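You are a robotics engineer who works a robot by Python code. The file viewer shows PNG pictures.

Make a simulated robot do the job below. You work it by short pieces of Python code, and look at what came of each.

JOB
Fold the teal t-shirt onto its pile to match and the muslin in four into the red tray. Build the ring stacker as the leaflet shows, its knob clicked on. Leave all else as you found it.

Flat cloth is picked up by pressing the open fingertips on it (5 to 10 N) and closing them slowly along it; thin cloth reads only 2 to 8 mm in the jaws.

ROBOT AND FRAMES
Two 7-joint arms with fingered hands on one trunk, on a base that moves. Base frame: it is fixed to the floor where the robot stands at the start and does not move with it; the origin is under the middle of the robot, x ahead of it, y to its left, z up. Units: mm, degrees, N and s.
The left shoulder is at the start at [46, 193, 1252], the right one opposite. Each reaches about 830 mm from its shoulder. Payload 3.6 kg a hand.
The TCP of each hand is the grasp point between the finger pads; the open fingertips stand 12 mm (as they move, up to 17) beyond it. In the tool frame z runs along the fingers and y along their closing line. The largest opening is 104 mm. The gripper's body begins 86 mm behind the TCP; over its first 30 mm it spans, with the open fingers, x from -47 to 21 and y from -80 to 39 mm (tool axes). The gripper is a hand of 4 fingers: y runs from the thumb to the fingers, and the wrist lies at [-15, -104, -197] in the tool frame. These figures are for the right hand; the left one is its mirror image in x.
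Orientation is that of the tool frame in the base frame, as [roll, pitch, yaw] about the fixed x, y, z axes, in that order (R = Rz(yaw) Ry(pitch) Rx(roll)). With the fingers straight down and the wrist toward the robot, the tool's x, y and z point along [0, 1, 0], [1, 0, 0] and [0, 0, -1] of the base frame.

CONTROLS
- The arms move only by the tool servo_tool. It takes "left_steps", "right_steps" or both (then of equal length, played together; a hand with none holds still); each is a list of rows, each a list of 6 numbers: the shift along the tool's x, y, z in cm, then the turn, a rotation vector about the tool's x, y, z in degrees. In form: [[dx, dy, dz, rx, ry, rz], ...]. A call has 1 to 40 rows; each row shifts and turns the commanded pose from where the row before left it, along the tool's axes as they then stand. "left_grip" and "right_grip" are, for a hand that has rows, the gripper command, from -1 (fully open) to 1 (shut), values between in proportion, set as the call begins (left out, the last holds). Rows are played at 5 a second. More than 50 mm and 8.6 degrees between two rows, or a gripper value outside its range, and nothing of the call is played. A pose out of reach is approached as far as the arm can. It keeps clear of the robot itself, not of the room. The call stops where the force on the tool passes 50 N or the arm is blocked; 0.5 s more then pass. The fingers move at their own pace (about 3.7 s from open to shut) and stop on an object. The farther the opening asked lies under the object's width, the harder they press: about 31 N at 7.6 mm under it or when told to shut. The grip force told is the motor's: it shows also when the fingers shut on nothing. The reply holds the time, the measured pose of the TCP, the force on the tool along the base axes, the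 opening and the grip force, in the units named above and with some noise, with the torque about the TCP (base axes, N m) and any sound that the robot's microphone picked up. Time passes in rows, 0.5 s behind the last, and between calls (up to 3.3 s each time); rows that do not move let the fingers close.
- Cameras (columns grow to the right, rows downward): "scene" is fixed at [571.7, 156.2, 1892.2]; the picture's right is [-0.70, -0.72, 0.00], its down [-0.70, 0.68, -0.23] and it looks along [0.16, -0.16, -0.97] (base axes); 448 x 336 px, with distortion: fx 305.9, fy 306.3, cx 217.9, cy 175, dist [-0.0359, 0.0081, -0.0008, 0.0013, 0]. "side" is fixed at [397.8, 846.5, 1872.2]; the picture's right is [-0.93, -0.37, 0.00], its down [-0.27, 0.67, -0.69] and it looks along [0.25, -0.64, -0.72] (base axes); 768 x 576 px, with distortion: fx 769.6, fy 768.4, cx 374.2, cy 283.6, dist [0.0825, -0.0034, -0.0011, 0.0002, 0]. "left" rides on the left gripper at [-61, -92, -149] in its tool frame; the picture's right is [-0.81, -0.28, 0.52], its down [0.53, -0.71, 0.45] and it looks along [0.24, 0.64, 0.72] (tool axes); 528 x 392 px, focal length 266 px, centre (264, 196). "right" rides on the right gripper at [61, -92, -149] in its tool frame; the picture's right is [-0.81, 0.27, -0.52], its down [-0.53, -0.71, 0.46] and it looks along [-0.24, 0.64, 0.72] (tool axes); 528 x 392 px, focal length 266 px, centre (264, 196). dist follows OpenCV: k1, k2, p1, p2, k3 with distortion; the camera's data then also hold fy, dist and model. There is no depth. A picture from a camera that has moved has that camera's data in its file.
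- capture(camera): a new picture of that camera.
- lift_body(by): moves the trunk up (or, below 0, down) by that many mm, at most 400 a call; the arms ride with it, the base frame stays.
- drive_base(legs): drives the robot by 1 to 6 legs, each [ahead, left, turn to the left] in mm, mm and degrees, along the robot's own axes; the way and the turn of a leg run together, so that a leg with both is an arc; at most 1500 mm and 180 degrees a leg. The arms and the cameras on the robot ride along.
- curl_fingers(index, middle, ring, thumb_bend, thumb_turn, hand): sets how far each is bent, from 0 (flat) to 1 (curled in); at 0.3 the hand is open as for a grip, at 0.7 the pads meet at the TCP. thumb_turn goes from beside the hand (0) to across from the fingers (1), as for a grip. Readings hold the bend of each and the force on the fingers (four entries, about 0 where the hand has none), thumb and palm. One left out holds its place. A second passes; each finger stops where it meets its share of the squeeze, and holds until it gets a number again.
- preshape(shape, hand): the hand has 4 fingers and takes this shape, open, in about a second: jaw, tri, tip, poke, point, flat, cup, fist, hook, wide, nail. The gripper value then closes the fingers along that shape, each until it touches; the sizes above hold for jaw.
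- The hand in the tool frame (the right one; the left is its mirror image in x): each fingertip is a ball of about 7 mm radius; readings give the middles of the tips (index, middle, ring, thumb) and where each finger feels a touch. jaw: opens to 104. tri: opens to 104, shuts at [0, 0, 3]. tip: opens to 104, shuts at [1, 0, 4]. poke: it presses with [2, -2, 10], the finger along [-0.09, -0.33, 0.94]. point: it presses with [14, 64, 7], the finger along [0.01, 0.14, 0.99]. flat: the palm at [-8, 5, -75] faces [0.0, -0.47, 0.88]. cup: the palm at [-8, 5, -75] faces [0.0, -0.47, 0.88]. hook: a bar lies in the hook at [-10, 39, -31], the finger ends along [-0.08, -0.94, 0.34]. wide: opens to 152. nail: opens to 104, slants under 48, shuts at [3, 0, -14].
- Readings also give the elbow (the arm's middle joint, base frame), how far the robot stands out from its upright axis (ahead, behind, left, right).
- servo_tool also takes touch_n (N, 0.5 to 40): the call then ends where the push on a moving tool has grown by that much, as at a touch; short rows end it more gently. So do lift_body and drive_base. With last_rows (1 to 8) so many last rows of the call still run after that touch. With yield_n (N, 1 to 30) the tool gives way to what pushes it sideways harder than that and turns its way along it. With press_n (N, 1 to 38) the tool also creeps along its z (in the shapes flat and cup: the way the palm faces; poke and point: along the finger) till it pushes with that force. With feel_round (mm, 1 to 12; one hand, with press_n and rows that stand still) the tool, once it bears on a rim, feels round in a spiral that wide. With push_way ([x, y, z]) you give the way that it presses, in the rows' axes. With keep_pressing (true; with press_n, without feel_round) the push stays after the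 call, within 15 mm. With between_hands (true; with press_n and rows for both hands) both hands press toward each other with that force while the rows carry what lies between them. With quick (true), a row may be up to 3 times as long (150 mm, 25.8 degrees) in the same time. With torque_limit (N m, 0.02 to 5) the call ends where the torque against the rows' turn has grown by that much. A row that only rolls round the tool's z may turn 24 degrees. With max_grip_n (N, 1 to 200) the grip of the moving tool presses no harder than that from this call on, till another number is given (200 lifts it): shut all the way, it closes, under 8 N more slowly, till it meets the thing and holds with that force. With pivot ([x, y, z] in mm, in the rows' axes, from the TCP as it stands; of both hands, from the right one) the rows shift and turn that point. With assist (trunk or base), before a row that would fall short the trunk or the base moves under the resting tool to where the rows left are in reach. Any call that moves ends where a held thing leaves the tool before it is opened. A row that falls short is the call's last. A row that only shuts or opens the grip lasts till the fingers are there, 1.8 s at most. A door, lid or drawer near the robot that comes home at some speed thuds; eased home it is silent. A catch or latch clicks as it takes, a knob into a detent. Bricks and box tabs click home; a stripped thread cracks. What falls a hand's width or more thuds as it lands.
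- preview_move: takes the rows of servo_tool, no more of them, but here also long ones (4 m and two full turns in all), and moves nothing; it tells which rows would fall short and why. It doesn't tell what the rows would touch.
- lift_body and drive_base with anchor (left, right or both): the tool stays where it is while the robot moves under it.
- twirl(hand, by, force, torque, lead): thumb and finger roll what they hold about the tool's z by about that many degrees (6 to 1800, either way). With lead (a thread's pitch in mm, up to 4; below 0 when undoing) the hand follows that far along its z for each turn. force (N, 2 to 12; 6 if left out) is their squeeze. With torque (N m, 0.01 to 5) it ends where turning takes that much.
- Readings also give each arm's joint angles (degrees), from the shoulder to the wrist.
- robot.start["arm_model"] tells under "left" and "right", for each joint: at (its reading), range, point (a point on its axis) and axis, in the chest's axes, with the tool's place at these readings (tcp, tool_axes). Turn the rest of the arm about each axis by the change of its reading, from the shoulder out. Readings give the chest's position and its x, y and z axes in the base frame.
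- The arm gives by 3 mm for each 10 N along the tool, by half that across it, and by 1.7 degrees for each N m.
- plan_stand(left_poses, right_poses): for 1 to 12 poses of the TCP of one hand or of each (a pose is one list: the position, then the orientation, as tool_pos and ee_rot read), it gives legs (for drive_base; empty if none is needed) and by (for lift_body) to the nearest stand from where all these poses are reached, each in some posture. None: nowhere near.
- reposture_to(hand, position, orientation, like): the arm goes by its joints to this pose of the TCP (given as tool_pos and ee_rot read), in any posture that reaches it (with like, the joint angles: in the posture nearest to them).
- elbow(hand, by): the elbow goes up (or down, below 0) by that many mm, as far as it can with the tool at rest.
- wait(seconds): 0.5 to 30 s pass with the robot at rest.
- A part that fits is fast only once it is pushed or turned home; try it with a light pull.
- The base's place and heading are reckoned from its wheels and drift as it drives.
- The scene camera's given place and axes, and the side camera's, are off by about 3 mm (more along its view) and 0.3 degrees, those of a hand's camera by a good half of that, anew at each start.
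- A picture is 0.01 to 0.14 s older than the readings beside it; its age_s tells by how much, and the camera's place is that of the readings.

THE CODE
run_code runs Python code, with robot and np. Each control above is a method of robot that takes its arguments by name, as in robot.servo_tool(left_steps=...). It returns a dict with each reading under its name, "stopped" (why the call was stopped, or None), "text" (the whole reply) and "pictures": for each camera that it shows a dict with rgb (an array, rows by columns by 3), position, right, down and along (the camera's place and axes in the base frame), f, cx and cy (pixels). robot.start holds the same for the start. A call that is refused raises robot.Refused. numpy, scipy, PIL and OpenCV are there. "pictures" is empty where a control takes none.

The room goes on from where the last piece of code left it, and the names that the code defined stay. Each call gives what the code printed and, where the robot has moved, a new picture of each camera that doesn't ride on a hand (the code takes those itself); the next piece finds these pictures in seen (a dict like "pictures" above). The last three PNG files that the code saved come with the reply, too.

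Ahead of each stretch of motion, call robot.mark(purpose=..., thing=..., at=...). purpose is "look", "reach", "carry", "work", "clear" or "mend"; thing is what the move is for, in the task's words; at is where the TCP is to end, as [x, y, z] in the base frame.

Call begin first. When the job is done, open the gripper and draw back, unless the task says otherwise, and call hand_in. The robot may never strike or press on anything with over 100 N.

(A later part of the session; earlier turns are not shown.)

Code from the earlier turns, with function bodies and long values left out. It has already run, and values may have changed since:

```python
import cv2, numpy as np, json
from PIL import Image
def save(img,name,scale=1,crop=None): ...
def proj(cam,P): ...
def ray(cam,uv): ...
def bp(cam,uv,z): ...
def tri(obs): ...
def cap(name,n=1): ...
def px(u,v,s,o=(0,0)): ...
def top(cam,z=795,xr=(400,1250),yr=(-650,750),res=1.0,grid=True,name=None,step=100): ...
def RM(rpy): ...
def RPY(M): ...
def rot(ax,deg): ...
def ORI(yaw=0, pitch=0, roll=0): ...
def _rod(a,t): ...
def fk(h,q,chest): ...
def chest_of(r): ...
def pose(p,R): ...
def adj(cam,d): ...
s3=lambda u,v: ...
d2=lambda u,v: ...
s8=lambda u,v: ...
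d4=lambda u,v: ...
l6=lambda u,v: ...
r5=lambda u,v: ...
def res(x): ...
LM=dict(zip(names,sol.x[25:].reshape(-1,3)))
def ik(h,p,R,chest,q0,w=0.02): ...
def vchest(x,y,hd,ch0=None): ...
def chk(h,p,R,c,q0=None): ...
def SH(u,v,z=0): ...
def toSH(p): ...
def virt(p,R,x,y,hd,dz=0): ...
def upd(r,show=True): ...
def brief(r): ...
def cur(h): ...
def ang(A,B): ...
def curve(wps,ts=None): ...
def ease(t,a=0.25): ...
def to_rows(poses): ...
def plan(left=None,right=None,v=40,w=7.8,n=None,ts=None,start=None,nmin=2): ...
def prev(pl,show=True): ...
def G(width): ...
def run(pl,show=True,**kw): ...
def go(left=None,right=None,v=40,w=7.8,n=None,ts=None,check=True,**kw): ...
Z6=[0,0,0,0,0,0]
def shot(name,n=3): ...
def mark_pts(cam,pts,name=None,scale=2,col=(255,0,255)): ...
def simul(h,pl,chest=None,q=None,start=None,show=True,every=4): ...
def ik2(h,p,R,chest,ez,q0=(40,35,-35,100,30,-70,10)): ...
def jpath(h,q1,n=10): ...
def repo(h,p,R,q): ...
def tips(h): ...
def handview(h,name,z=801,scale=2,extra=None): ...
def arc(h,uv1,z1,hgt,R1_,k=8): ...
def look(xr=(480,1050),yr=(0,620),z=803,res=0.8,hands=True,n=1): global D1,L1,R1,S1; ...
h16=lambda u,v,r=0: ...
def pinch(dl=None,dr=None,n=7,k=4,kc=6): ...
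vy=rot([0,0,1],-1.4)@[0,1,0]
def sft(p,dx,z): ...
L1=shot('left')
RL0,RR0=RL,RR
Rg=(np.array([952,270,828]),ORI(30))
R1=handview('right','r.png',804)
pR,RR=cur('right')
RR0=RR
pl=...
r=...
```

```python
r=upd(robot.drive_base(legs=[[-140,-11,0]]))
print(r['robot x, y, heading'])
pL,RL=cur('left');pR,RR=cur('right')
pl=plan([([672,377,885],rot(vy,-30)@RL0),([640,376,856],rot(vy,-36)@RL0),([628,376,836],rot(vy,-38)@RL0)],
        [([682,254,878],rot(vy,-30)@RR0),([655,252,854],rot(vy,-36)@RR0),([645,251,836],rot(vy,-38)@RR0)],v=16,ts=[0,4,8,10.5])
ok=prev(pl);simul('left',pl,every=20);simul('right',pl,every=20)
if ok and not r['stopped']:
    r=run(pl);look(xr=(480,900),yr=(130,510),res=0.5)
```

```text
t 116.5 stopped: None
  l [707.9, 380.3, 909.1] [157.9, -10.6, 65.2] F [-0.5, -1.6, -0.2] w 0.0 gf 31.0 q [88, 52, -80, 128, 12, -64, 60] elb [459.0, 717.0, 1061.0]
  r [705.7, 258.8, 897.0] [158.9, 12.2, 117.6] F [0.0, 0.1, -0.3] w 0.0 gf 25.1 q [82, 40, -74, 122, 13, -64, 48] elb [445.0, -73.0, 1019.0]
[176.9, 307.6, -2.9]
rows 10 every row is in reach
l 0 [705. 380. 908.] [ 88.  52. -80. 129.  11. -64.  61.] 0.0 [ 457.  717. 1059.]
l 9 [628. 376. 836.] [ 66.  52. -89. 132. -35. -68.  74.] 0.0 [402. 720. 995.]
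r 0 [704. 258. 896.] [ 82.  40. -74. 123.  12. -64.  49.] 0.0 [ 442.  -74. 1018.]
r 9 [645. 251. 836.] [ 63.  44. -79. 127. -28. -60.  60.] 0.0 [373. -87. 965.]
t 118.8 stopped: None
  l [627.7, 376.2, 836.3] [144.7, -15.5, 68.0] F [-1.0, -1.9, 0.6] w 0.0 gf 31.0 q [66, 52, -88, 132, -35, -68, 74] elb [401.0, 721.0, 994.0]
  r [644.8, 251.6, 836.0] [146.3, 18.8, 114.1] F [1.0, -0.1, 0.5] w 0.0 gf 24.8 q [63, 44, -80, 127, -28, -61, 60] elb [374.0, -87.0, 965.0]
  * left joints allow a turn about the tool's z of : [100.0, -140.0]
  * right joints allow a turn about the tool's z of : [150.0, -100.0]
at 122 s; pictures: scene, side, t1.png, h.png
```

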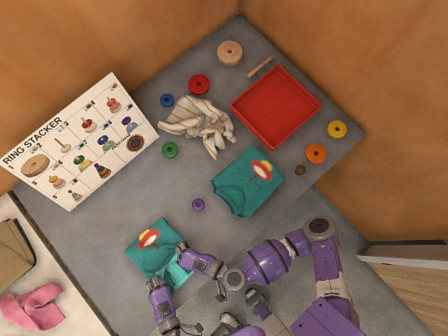

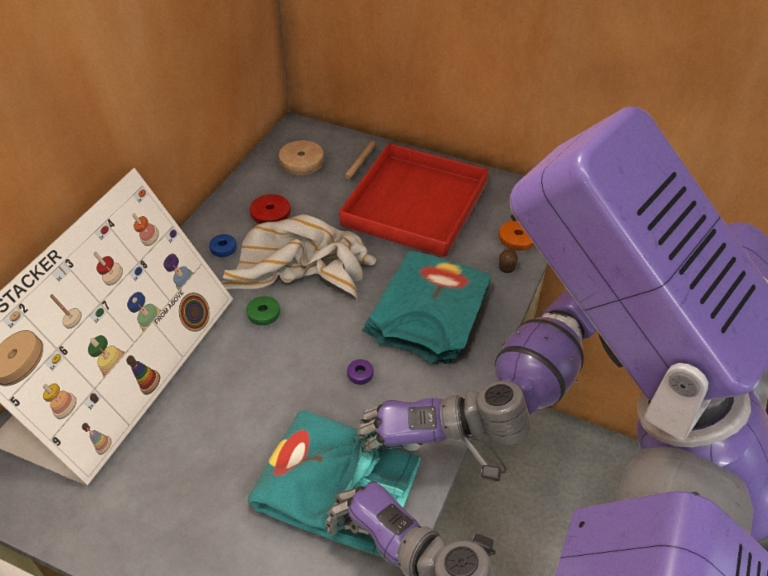

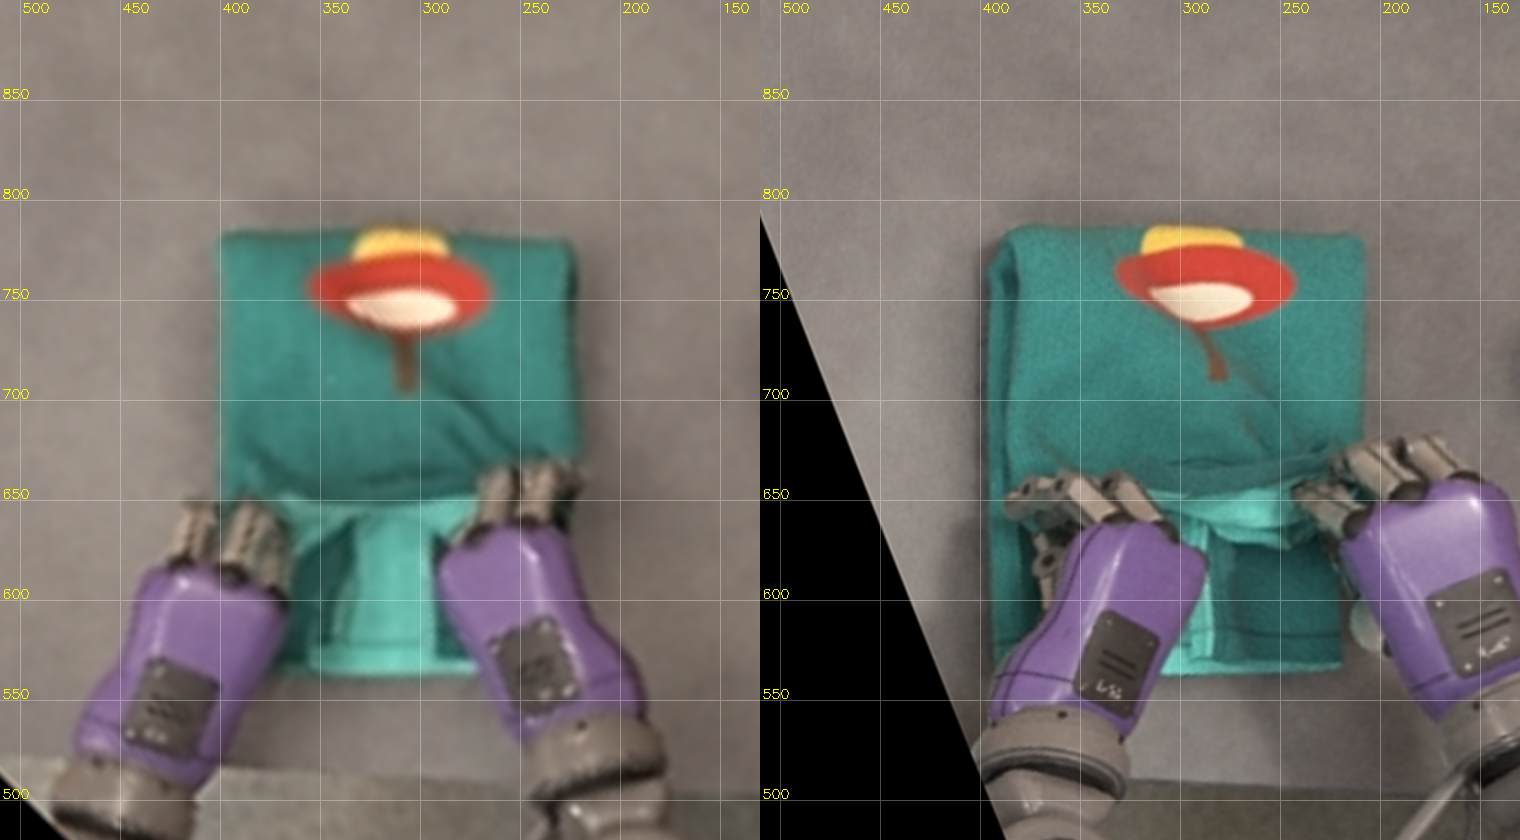

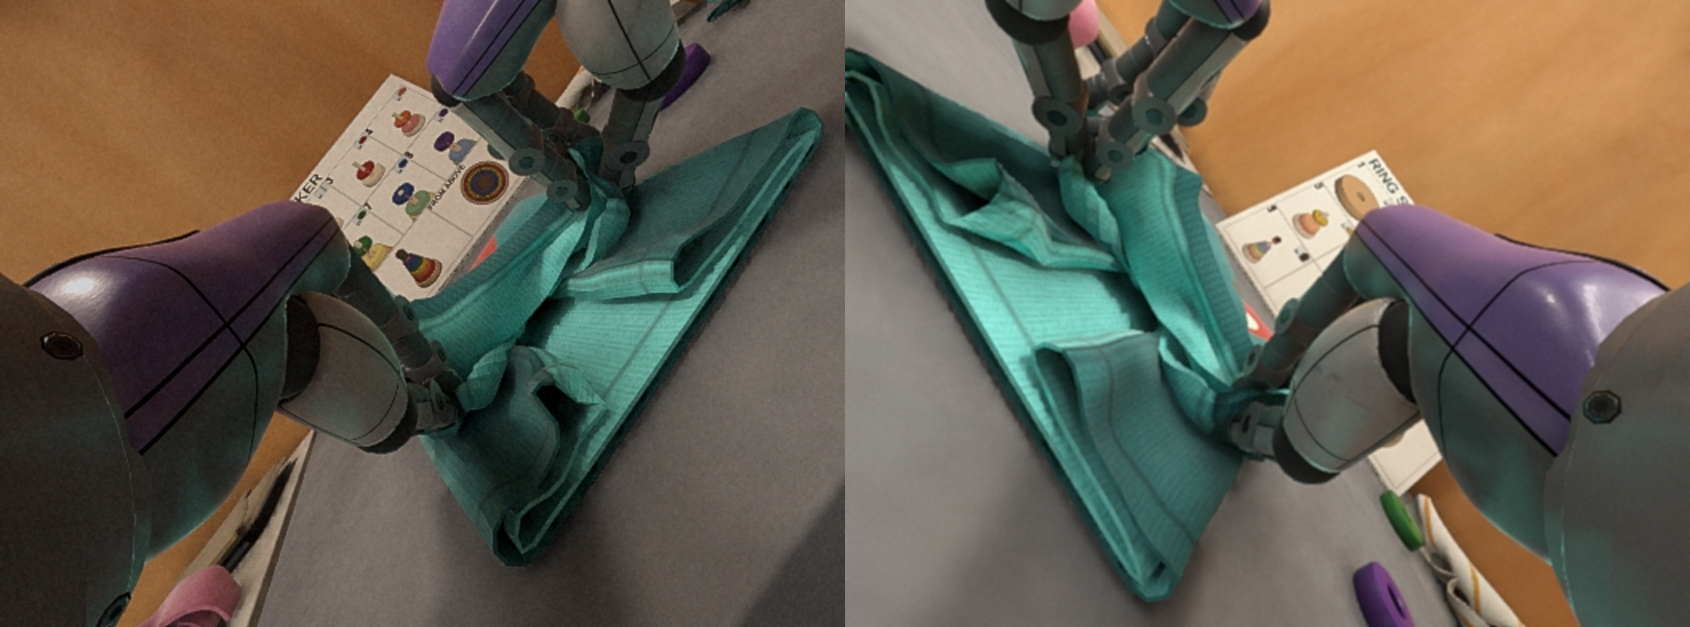

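```python
def both(xl,xr,z,t,yl=378,yr=249): return ([xl,yl,z],rot(vy,-t)@RL0),([xr,yr,z],rot(vy,-t)@RR0)
a,b=both(612,627,834,38)
r=go([a],[b],v=10,show=False)
robot.mark(purpose='clear',thing='teal t-shirt',at=[540,245,845])
W=[both(610,624,836,30),both(598,606,831,20),both(575,578,829,14),both(548,548,830,12),both(535,535,850,12)]
pl=plan([w[0] for w in W],[w[1] for w in W],ts=[0,4,7,10,13,16],n=19)
ok=prev(pl);simul('left',pl,every=20);simul('right',pl,every=20)
if ok:
    r=run(pl,left_grip=G(22),right_grip=G(22));look(xr=(480,900),yr=(130,510),res=0.5)
```

```text
rows 19 left hand would fall short: row 14, 15, 16, 17, 18 (row 14: joint 4 at its end (1 is at the shoulder); short by 8.0 mm and 1.0 degrees; the last pose is in reach with the trunk moved by 50.0 mm; with assist the robot looks for a place from which the rows are in reach)
right hand would fall short: row 17 (row 17: joint 4 at its end (1 is at the shoulder); short by 7.0 mm and 0.0 degrees; the last pose is in reach with the trunk moved by 50.0 mm; with assist the robot looks for a place from which the rows are in reach)
l 0 [612. 378. 834.] [ 64.  53. -89. 134. -37. -69.  74.] 0.0 [393. 723. 991.]
l 18 [535. 378. 850.] [ 26.  28. -32. 144.   5. -83.  20.] 26.5 [278. 632. 881.]
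r 0 [626. 249. 834.] [ 60.  45. -80. 130. -31. -62.  61.] 0.0 [361. -92. 962.]
r 18 [535. 249. 850.] [ 70.  46. -79. 144.   8. -79.  56.] 9.1 [390. -98. 990.]
at 123 s; pictures: scene, side
```

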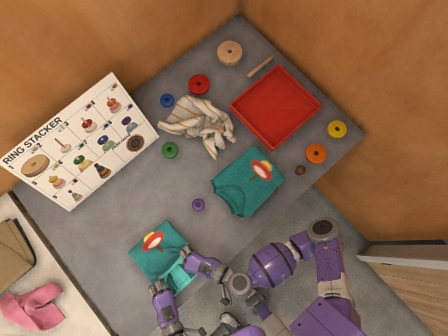

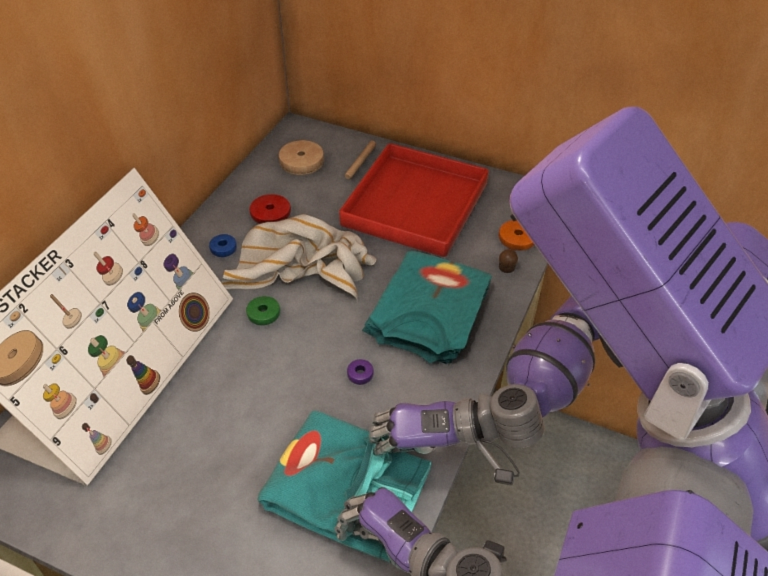

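```python
r=upd(robot.lift_body(by=90,anchor='both'))
print(r['chest position'],r['trunk travel left (down, up)'])
W=[both(610,624,836,30),both(598,606,831,20),both(575,578,829,14),both(548,548,830,12),both(530,530,850,12)]
pl=plan([w[0] for w in W],[w[1] for w in W],ts=[0,4,7,10,13,16],n=19)
ok=prev(pl);simul('left',pl,every=20);simul('right',pl,every=20)
if ok:
    r=run(pl,left_grip=G(22),right_grip=G(22));look(xr=(480,900),yr=(130,510),res=0.5)
```

```text
t 125.5 stopped: None
  l [611.8, 377.7, 832.7] [145.0, -15.5, 67.9] F [-0.9, -2.0, 0.2] w 0.0 gf 31.1 q [53, 45, -96, 111, -48, -62, 90] elb [374.0, 694.0, 1065.0]
  r [626.8, 249.0, 833.2] [145.9, 18.5, 114.0] F [0.9, 0.4, 1.0] w 0.0 gf 24.1 q [48, 39, -85, 107, -44, -51, 77] elb [336.0, -64.0, 1041.0]
[199.2, 309.3, 1269.4] [-488.0, 48.0]
rows 19 every row is in reach
l 0 [612. 378. 833.] [ 53.  45. -95. 111. -47. -61.  90.] 0.0 [ 375.  695. 1066.]
l 18 [530. 378. 850.] [ 61.  51. -97. 131. -11. -67.  77.] 0.0 [ 386.  718. 1102.]
r 0 [627. 249. 833.] [ 48.  39. -85. 107. -44. -51.  77.] 0.0 [ 336.  -64. 1041.]
r 18 [530. 249. 850.] [ 57.  46. -90. 128.  -6. -63.  64.] 0.0 [ 349.  -94. 1078.]
t 129.9 stopped: None
  l [530.6, 378.0, 850.9] [168.7, -5.5, 63.5] F [-0.1, -0.4, 0.0] w 21.6 gf 0.1 q [60, 51, -96, 131, -11, -66, 76] elb [382.0, 718.0, 1099.0]
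  r [530.3, 248.1, 850.8] [169.6, 6.5, 119.2] F [0.1, -0.2, -0.2] w 21.1 gf 0.0 q [55, 46, -88, 128, -5, -63, 62] elb [346.0, -94.0, 1075.0]
  * left joints allow a turn about the tool's z of : [70.0, -100.0]
  * right joints allow a turn about the tool's z of : [100.0, -70.0]
at 130 s; pictures: scene, side, t1.png, h.png
```

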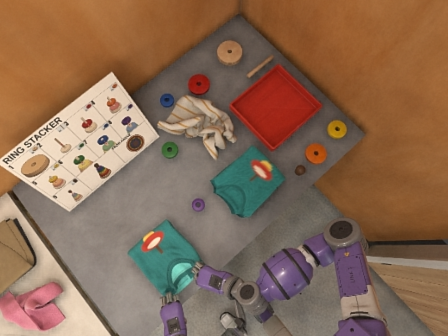

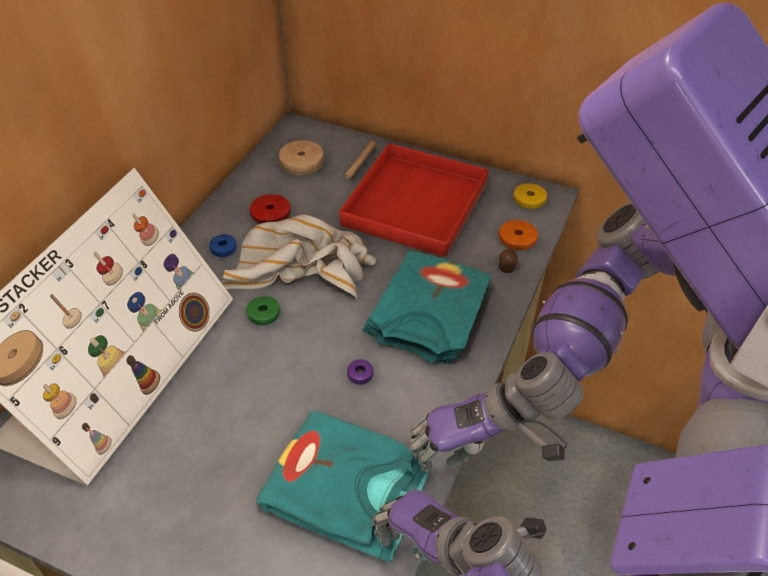

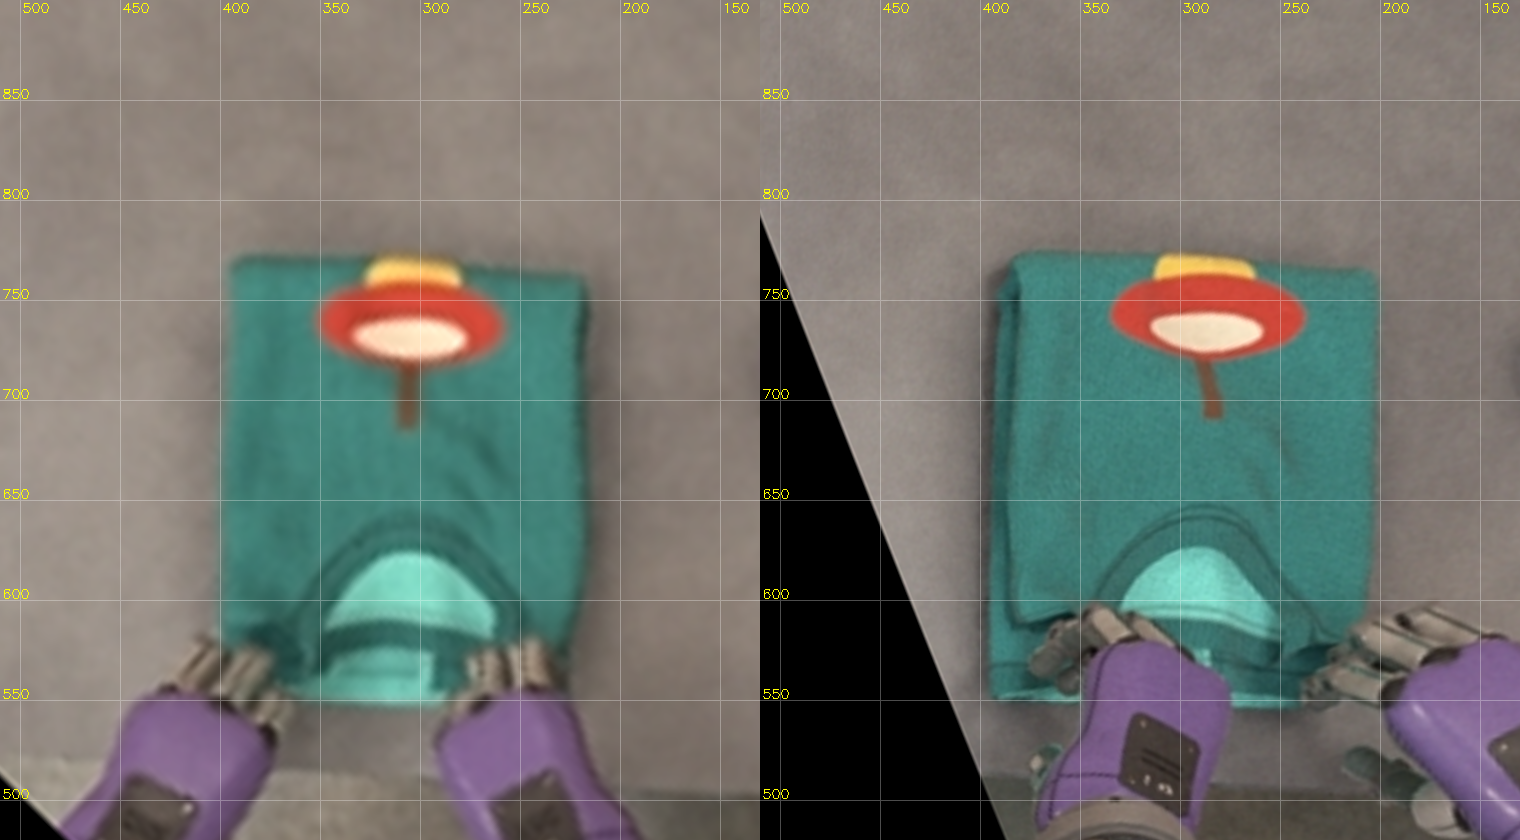

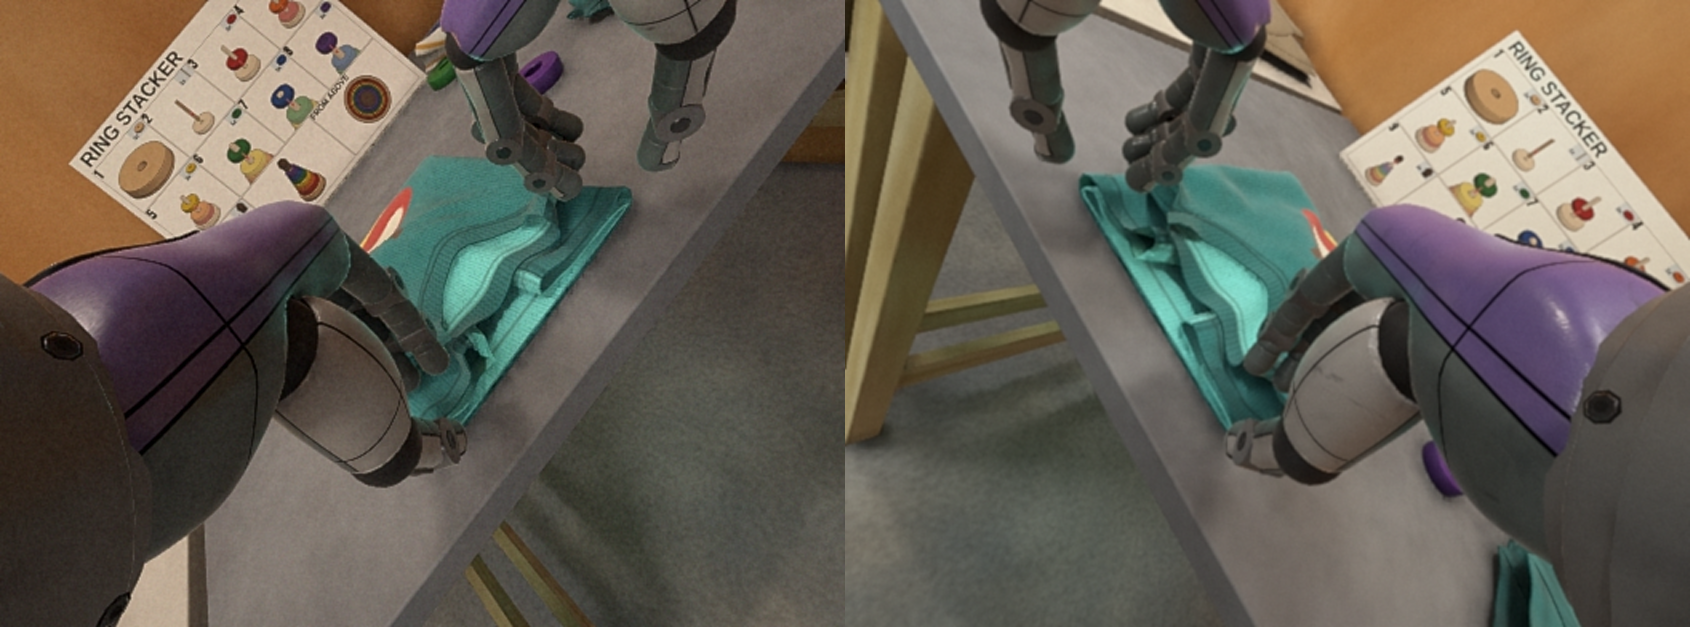

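```python
print('hemR',bp(L1,h16(632,190),805).round(),'hemL',bp(R1,h16(1081,177,1),805).round())
print('purple',bp(L1,h16(541,68),814).round(),LM['purple'].round(),'lfBR',bp(L1,h16(427,70),803).round(),LM['lfBR'].round())
L1=shot('left',3);R1=shot('right',3)
Image.fromarray(np.hstack([top(c,z=808,xr=(500,720),yr=(170,450),res=0.4,step=20) for c in (L1,R1)])).save('t2.png')
S1=shot('scene',4);D1=shot('side',4)
a=cv2.resize(S1['rgb'][210:310,115:215],None,fx=8,fy=8,interpolation=cv2.INTER_CUBIC)
b=cv2.resize(D1['rgb'][376:576,245:445],None,fx=4,fy=4,interpolation=cv2.INTER_CUBIC)
Image.fromarray(np.hstack([a,b])).save('t1.png')
```

```text
hemR [548. 223. 805.] hemL [557. 408. 805.]
purple [709. 103. 814.] [718. 102. 815.] lfBR [1033.   12.  803.] [1007.   30.  803.]
at 130 s; pictures: t2.png, t1.png
```

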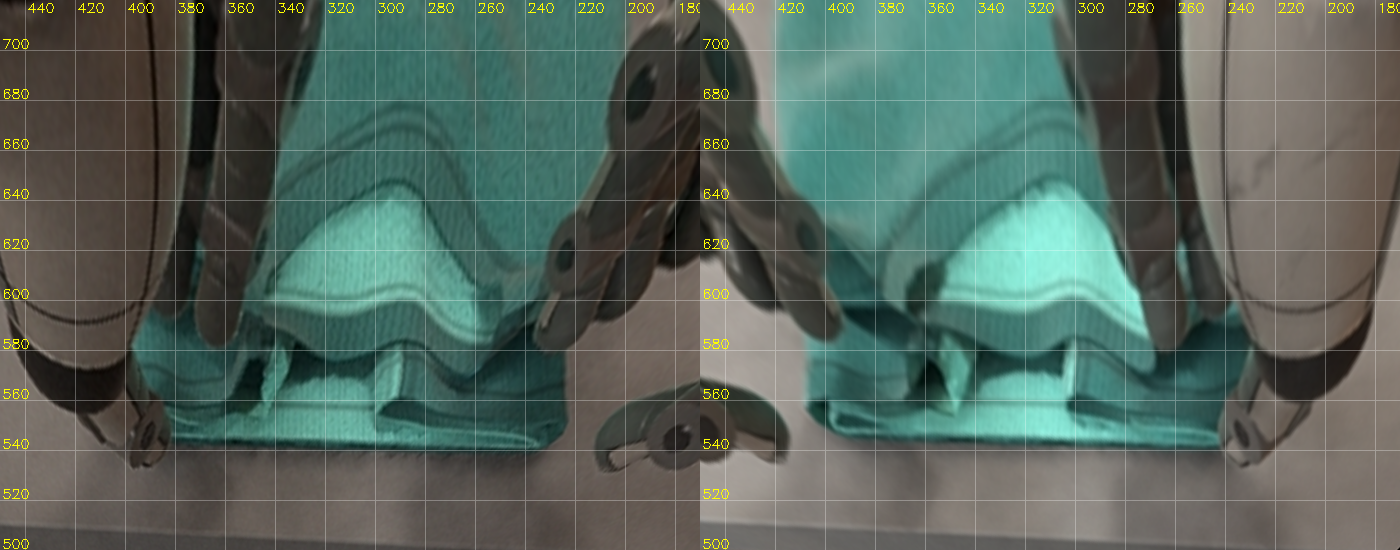

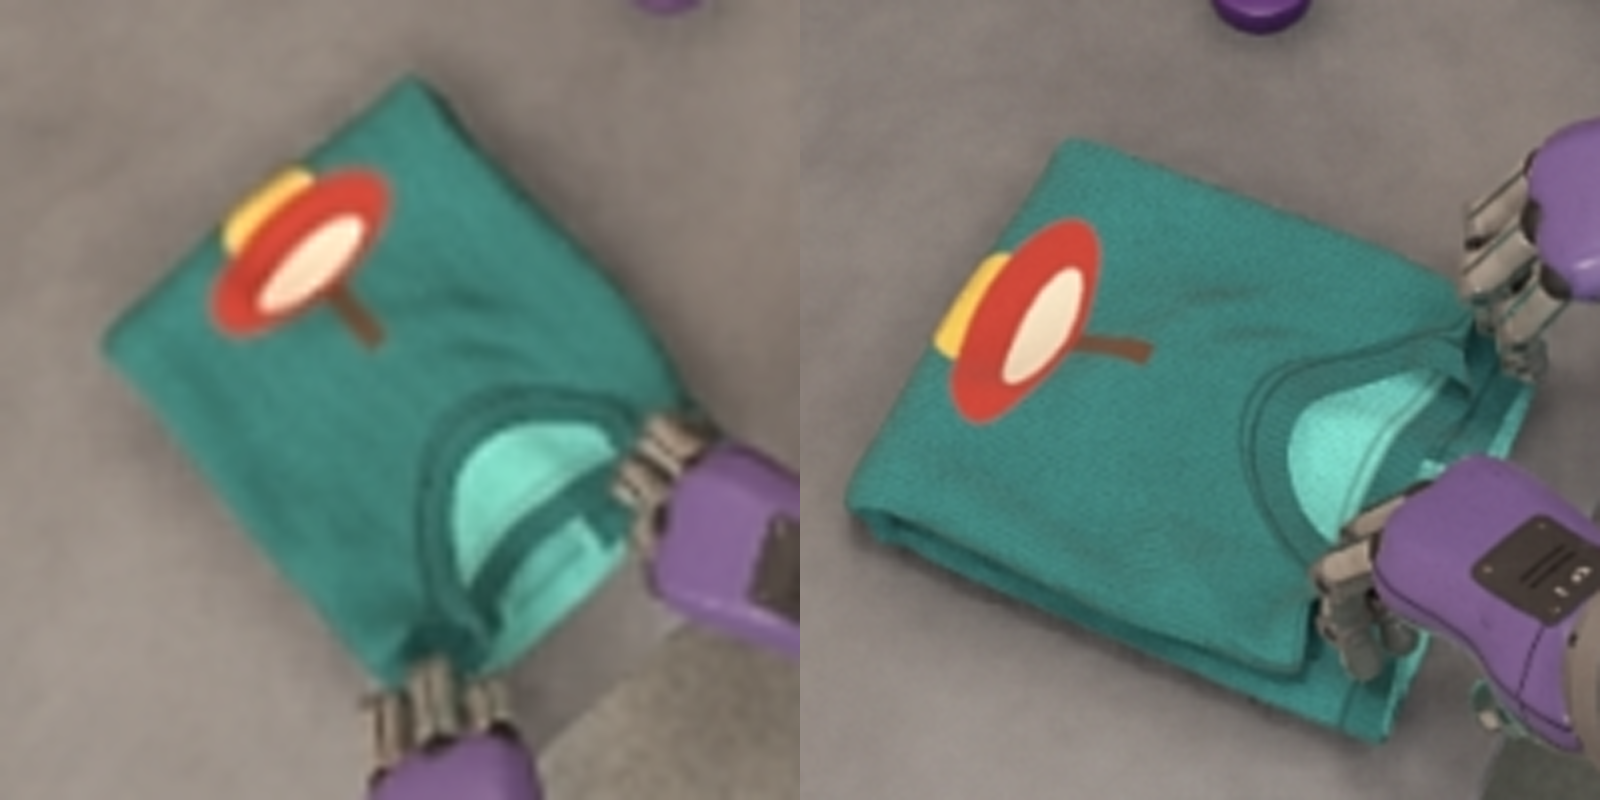

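```python
Lg=(np.array([584,375,838.]),ORI(-22,5));Rg=(np.array([582,252,838.]),ORI(20,5))
robot.mark(purpose='reach',thing='teal t-shirt (folded)',at=[582,252,816])
r=go(left=[(Lg[0]+[-15,0,12],Lg[1]),Lg],right=[(Rg[0]+[-15,0,12],Rg[1]),Rg],n=7,left_grip=G(52),right_grip=G(52))
print(tips('left').round(),tips('right').round())
L1=handview('left','l.png',807);R1=handview('right','r.png',807)
```

```text
t 131.7 stopped: None
  l [583.9, 375.1, 837.0] [175.1, -0.1, 68.0] F [0.1, -0.2, 0.3] w 50.6 gf 0.0 q [66, 48, -92, 120, 7, -60, 75] elb [410.0, 703.0, 1109.0]
  r [582.3, 252.8, 837.6] [175.0, -0.3, 110.2] F [-0.2, -0.2, -0.2] w 50.9 gf 0.1 q [60, 40, -84, 117, 9, -62, 65] elb [375.0, -71.0, 1075.0]
  * left joints allow a turn about the tool's z of : [60.0, -70.0]
  * right joints allow a turn about the tool's z of : [90.0, -50.0]
[[612. 357. 836.]
 [619. 374. 836.]
 [625. 389. 841.]
 [554. 387. 831.]] [[611. 269. 836.]
 [618. 254. 837.]
 [625. 238. 841.]
 [551. 241. 832.]]
at 132 s; pictures: scene, side, l.png, r.png
```

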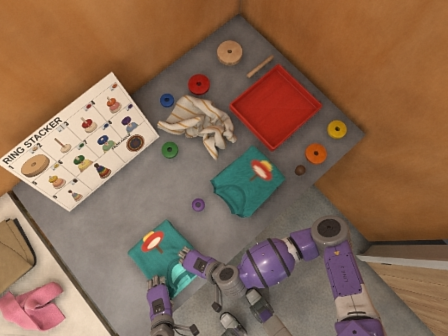

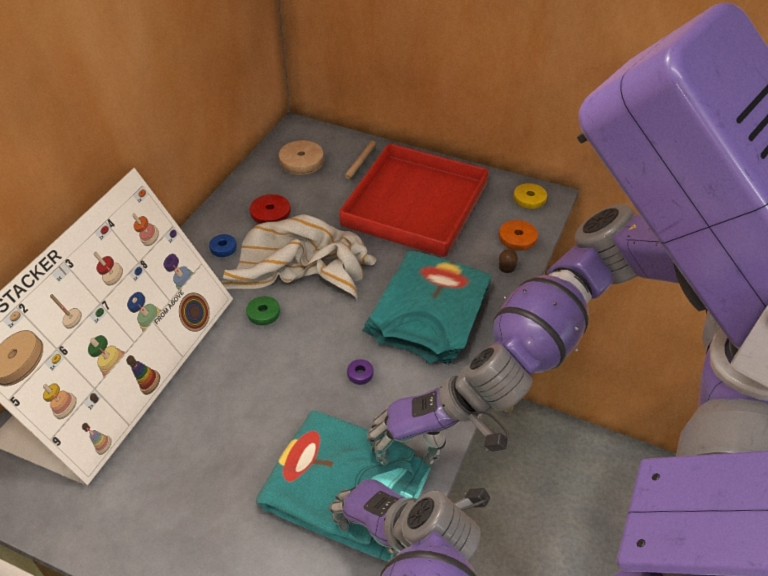

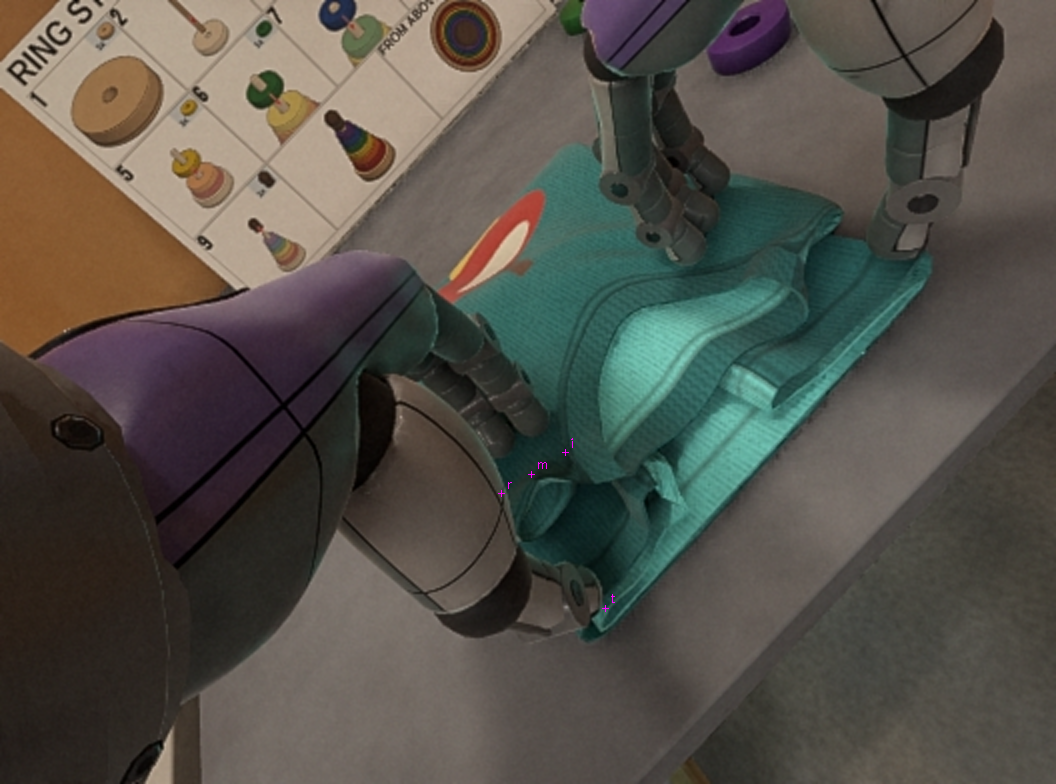

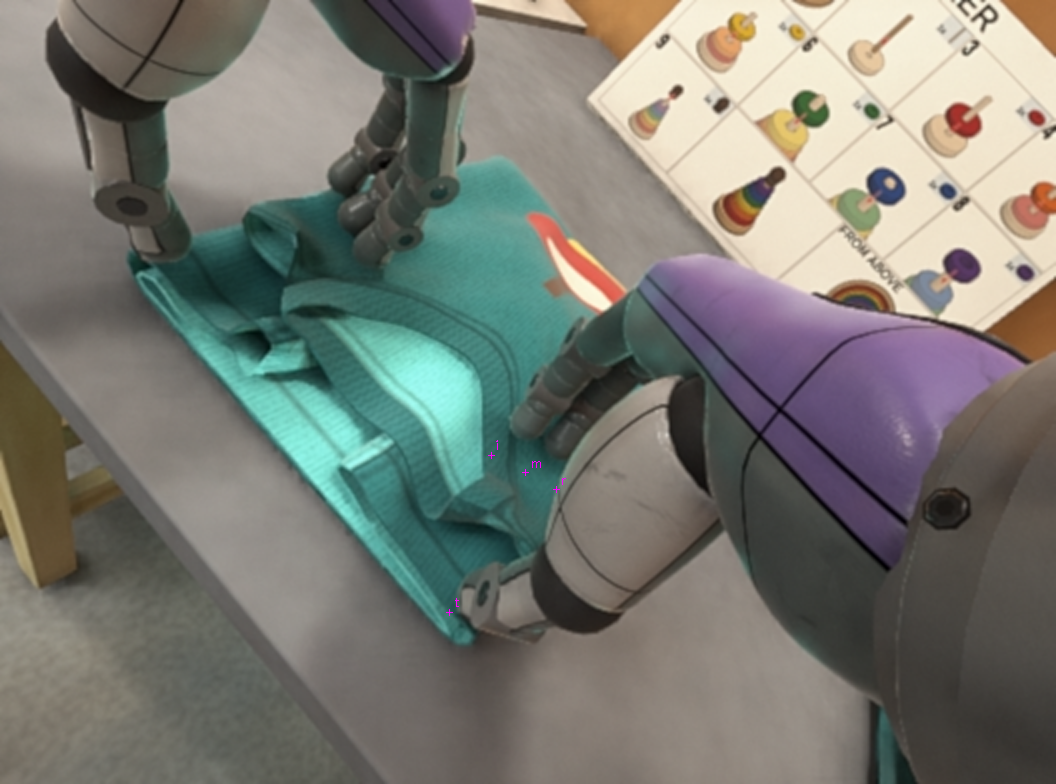

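```python
r=upd(robot.servo_tool(left_steps=[[0,0.1,0.7,0,0,0],[0,0.05,0.7,0,0,0]]+[Z6]*5,right_steps=[[0,0.15,0.7,0,0,0],[0,0.05,0.7,0,0,0]]+[Z6]*5,press_n=9,max_grip_n=27))
print(r['left_fingertips'],r['right_fingertips'])
r=upd(robot.servo_tool(left_steps=[Z6]*11,right_steps=[Z6]*11,left_grip=1,right_grip=1,press_n=9))
print(r['left_fingertips'],r['right_fingertips'])
look(xr=(480,900),yr=(130,510),res=0.5)
```

```text
t 133.6 stopped: None
  l [587.1, 373.7, 817.6] [175.1, -0.1, 67.9] F [-0.3, 0.6, 8.6] w 52.4 gf 0.1 q [64, 46, -92, 116, 5, -57, 75] elb [409.0, 697.0, 1099.0]
  r [585.3, 254.3, 818.5] [175.0, -0.2, 110.3] F [-1.2, -1.9, 7.2] w 52.4 gf 0.1 q [58, 39, -84, 113, 7, -59, 65] elb [372.0, -65.0, 1067.0]
  * left_mean force : [-0.39, 0.83, 9.19]
  * right_mean force : [-1.47, -1.45, 9.07]
  * left joints allow a turn about the tool's z of : [60.0, -120.0]
  * right joints allow a turn about the tool's z of : [90.0, -50.0]
[[-5.4, 33.9, 2.5], [11.7, 32.9, 4.0], [27.3, 33.7, 0.0], [1.5, -34.5, 3.3]] [[6.7, 33.5, 3.7], [-11.8, 33.9, 3.9], [-28.1, 35.0, -0.2], [0.0, -34.1, 3.0]]
t 138.0 stopped: None
  l [588.5, 372.2, 818.9] [174.5, 0.0, 67.9] F [1.4, -1.7, 9.7] w 0.0 gf 26.8 q [64, 46, -92, 116, 5, -57, 75] elb [409.0, 696.0, 1099.0]
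  r [587.2, 256.3, 818.8] [174.4, -0.4, 110.4] F [0.3, 1.5, 8.8] w 0.2 gf 26.8 q [58, 39, -83, 112, 6, -58, 66] elb [372.0, -64.0, 1065.0]
  * left_mean force : [1.04, -2.52, 9.57]
  * right_mean force : [0.73, 1.99, 8.98]
  * left joints allow a turn about the tool's z of : [60.0, -120.0]
  * right joints allow a turn about the tool's z of : [90.0, -50.0]
[[-6.7, 2.1, 3.9], [10.7, 3.6, 4.9], [27.1, -0.1, 0.8], [1.1, -10.5, 3.1]] [[6.8, 7.2, 4.4], [-10.4, 8.0, 3.2], [-27.7, 1.7, 1.2], [0.1, -10.9, 3.2]]
at 138 s; pictures: scene, side, t1.png, h.png
```

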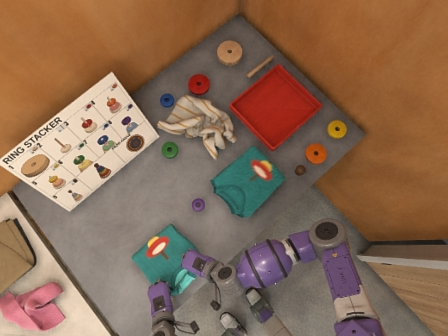

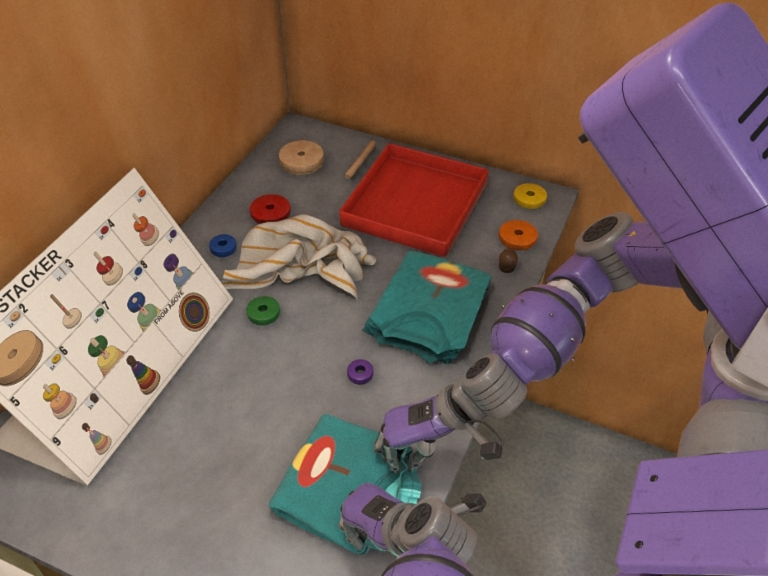

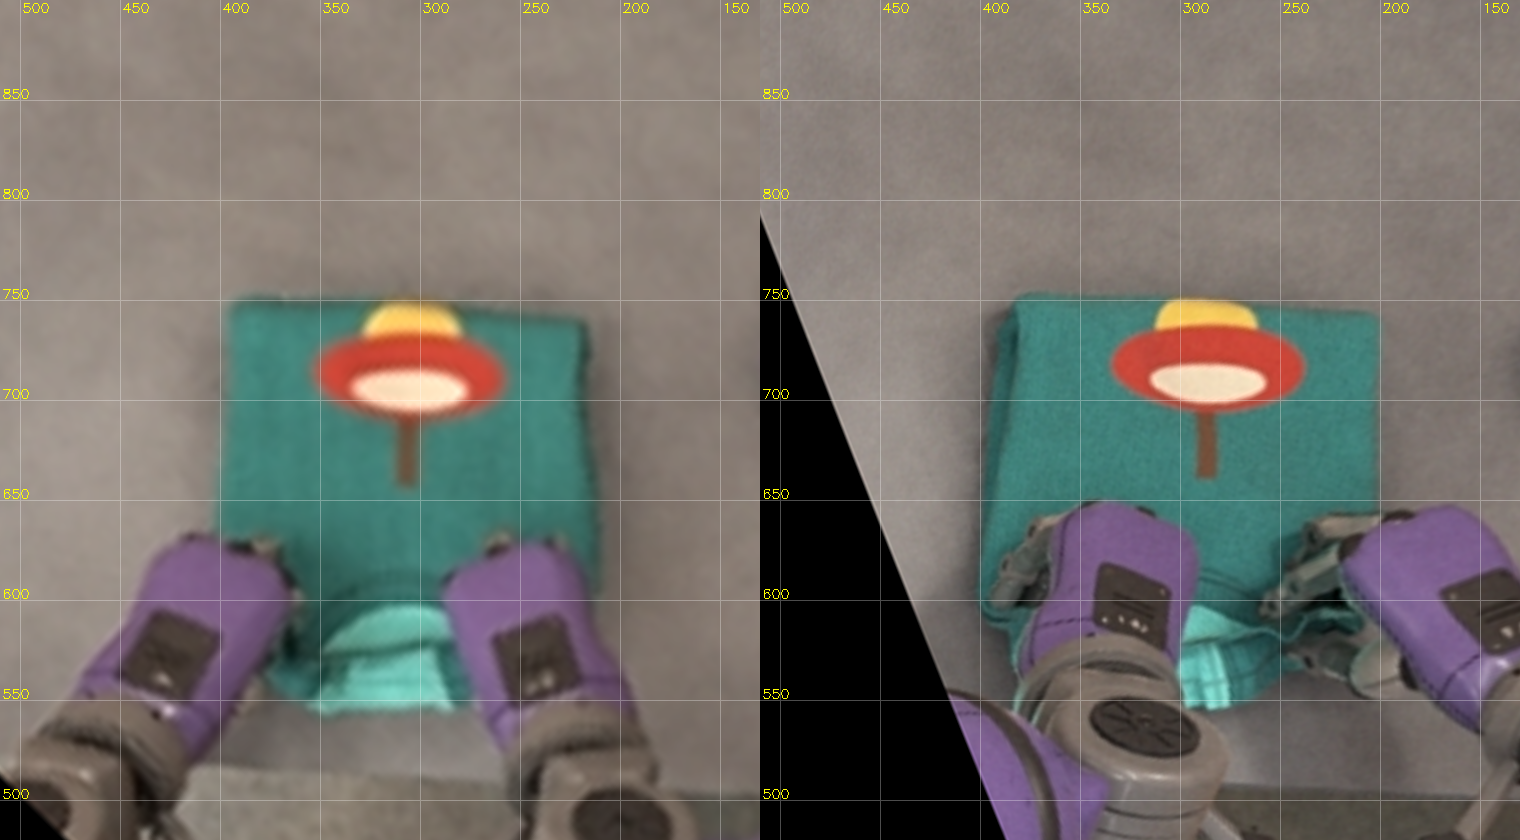

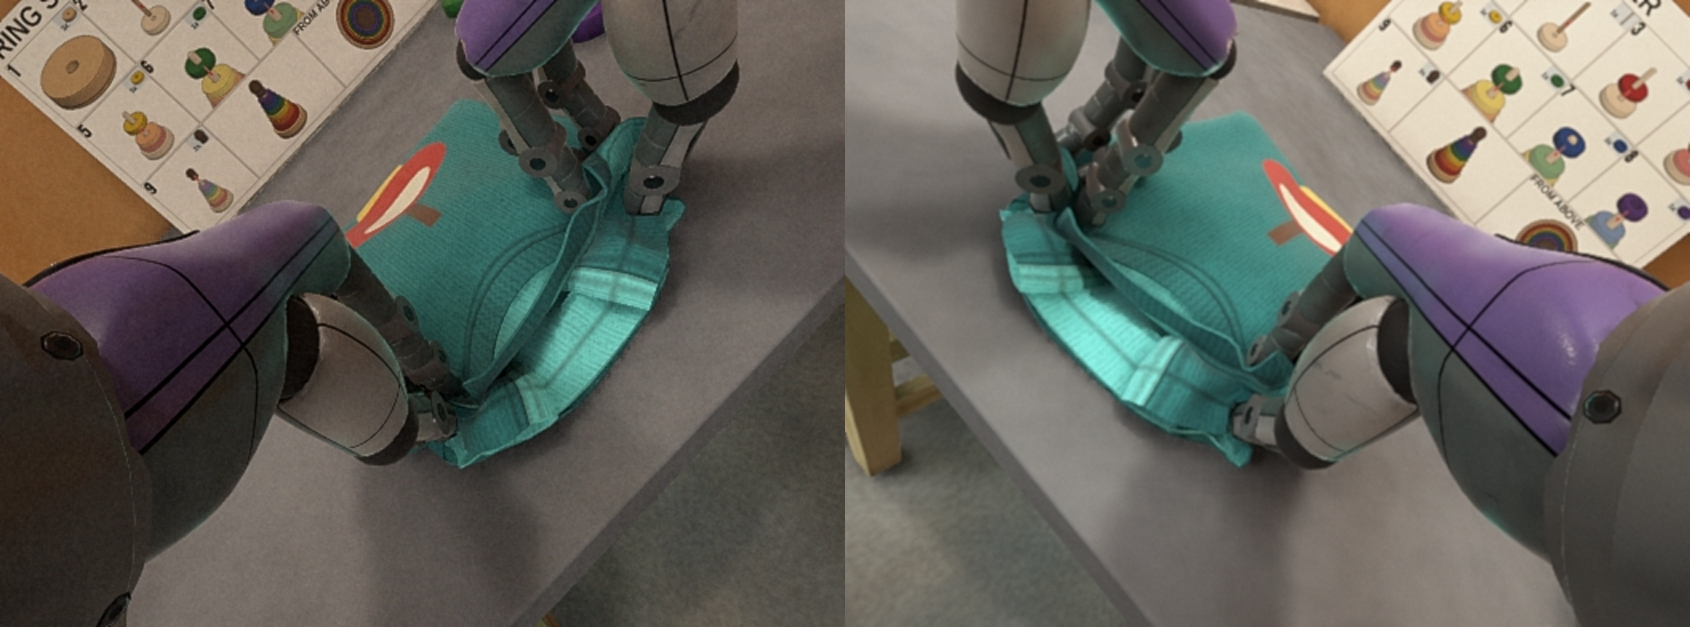

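```python
pL,RL=cur('left');pR,RR=cur('right');RL0,RR0=RL,RR
robot.mark(purpose='carry',thing='teal t-shirt (folded) to its pile',at=[588,5,852])
vy=np.array([0,1,0.])
pl=plan([([591,373,850],rot(vy,-3)@RL),([608,374,895],rot(vy,-12)@RL)],[([590,255,850],rot(vy,-3)@RR),([607,254,895],rot(vy,-12)@RR)],v=16,ts=[0,3,8])
if prev(pl):
    r=run(pl);print(r['left_fingertips'],r['right_fingertips']);look(xr=(480,900),yr=(130,510),res=0.5)
```

```text
rows 7 every row is in reach
t 139.8 stopped: None
  l [607.0, 375.3, 890.3] [164.3, -4.3, 68.3] F [-0.2, -2.4, -0.3] w 0.0 gf 26.7 q [66, 50, -90, 126, -4, -64, 76] elb [405.0, 711.0, 1115.0]
  r [606.2, 252.8, 889.4] [163.7, 4.0, 110.2] F [0.2, 1.4, -0.4] w 0.0 gf 27.4 q [58, 42, -80, 122, -3, -64, 66] elb [368.0, -77.0, 1076.0]
  * left joints allow a turn about the tool's z of : [70.0, -90.0]
  * right joints allow a turn about the tool's z of : [90.0, -70.0]
[[-6.7, 2.1, 3.9], [9.9, 5.2, 5.1], [27.1, -0.1, 0.8], [2.5, -9.6, 3.1]] [[6.8, 7.2, 4.4], [-11.6, 8.4, 3.4], [-28.0, 1.4, 1.5], [0.1, -10.9, 3.2]]
at 140 s; pictures: scene, side, t1.png, h.png
```

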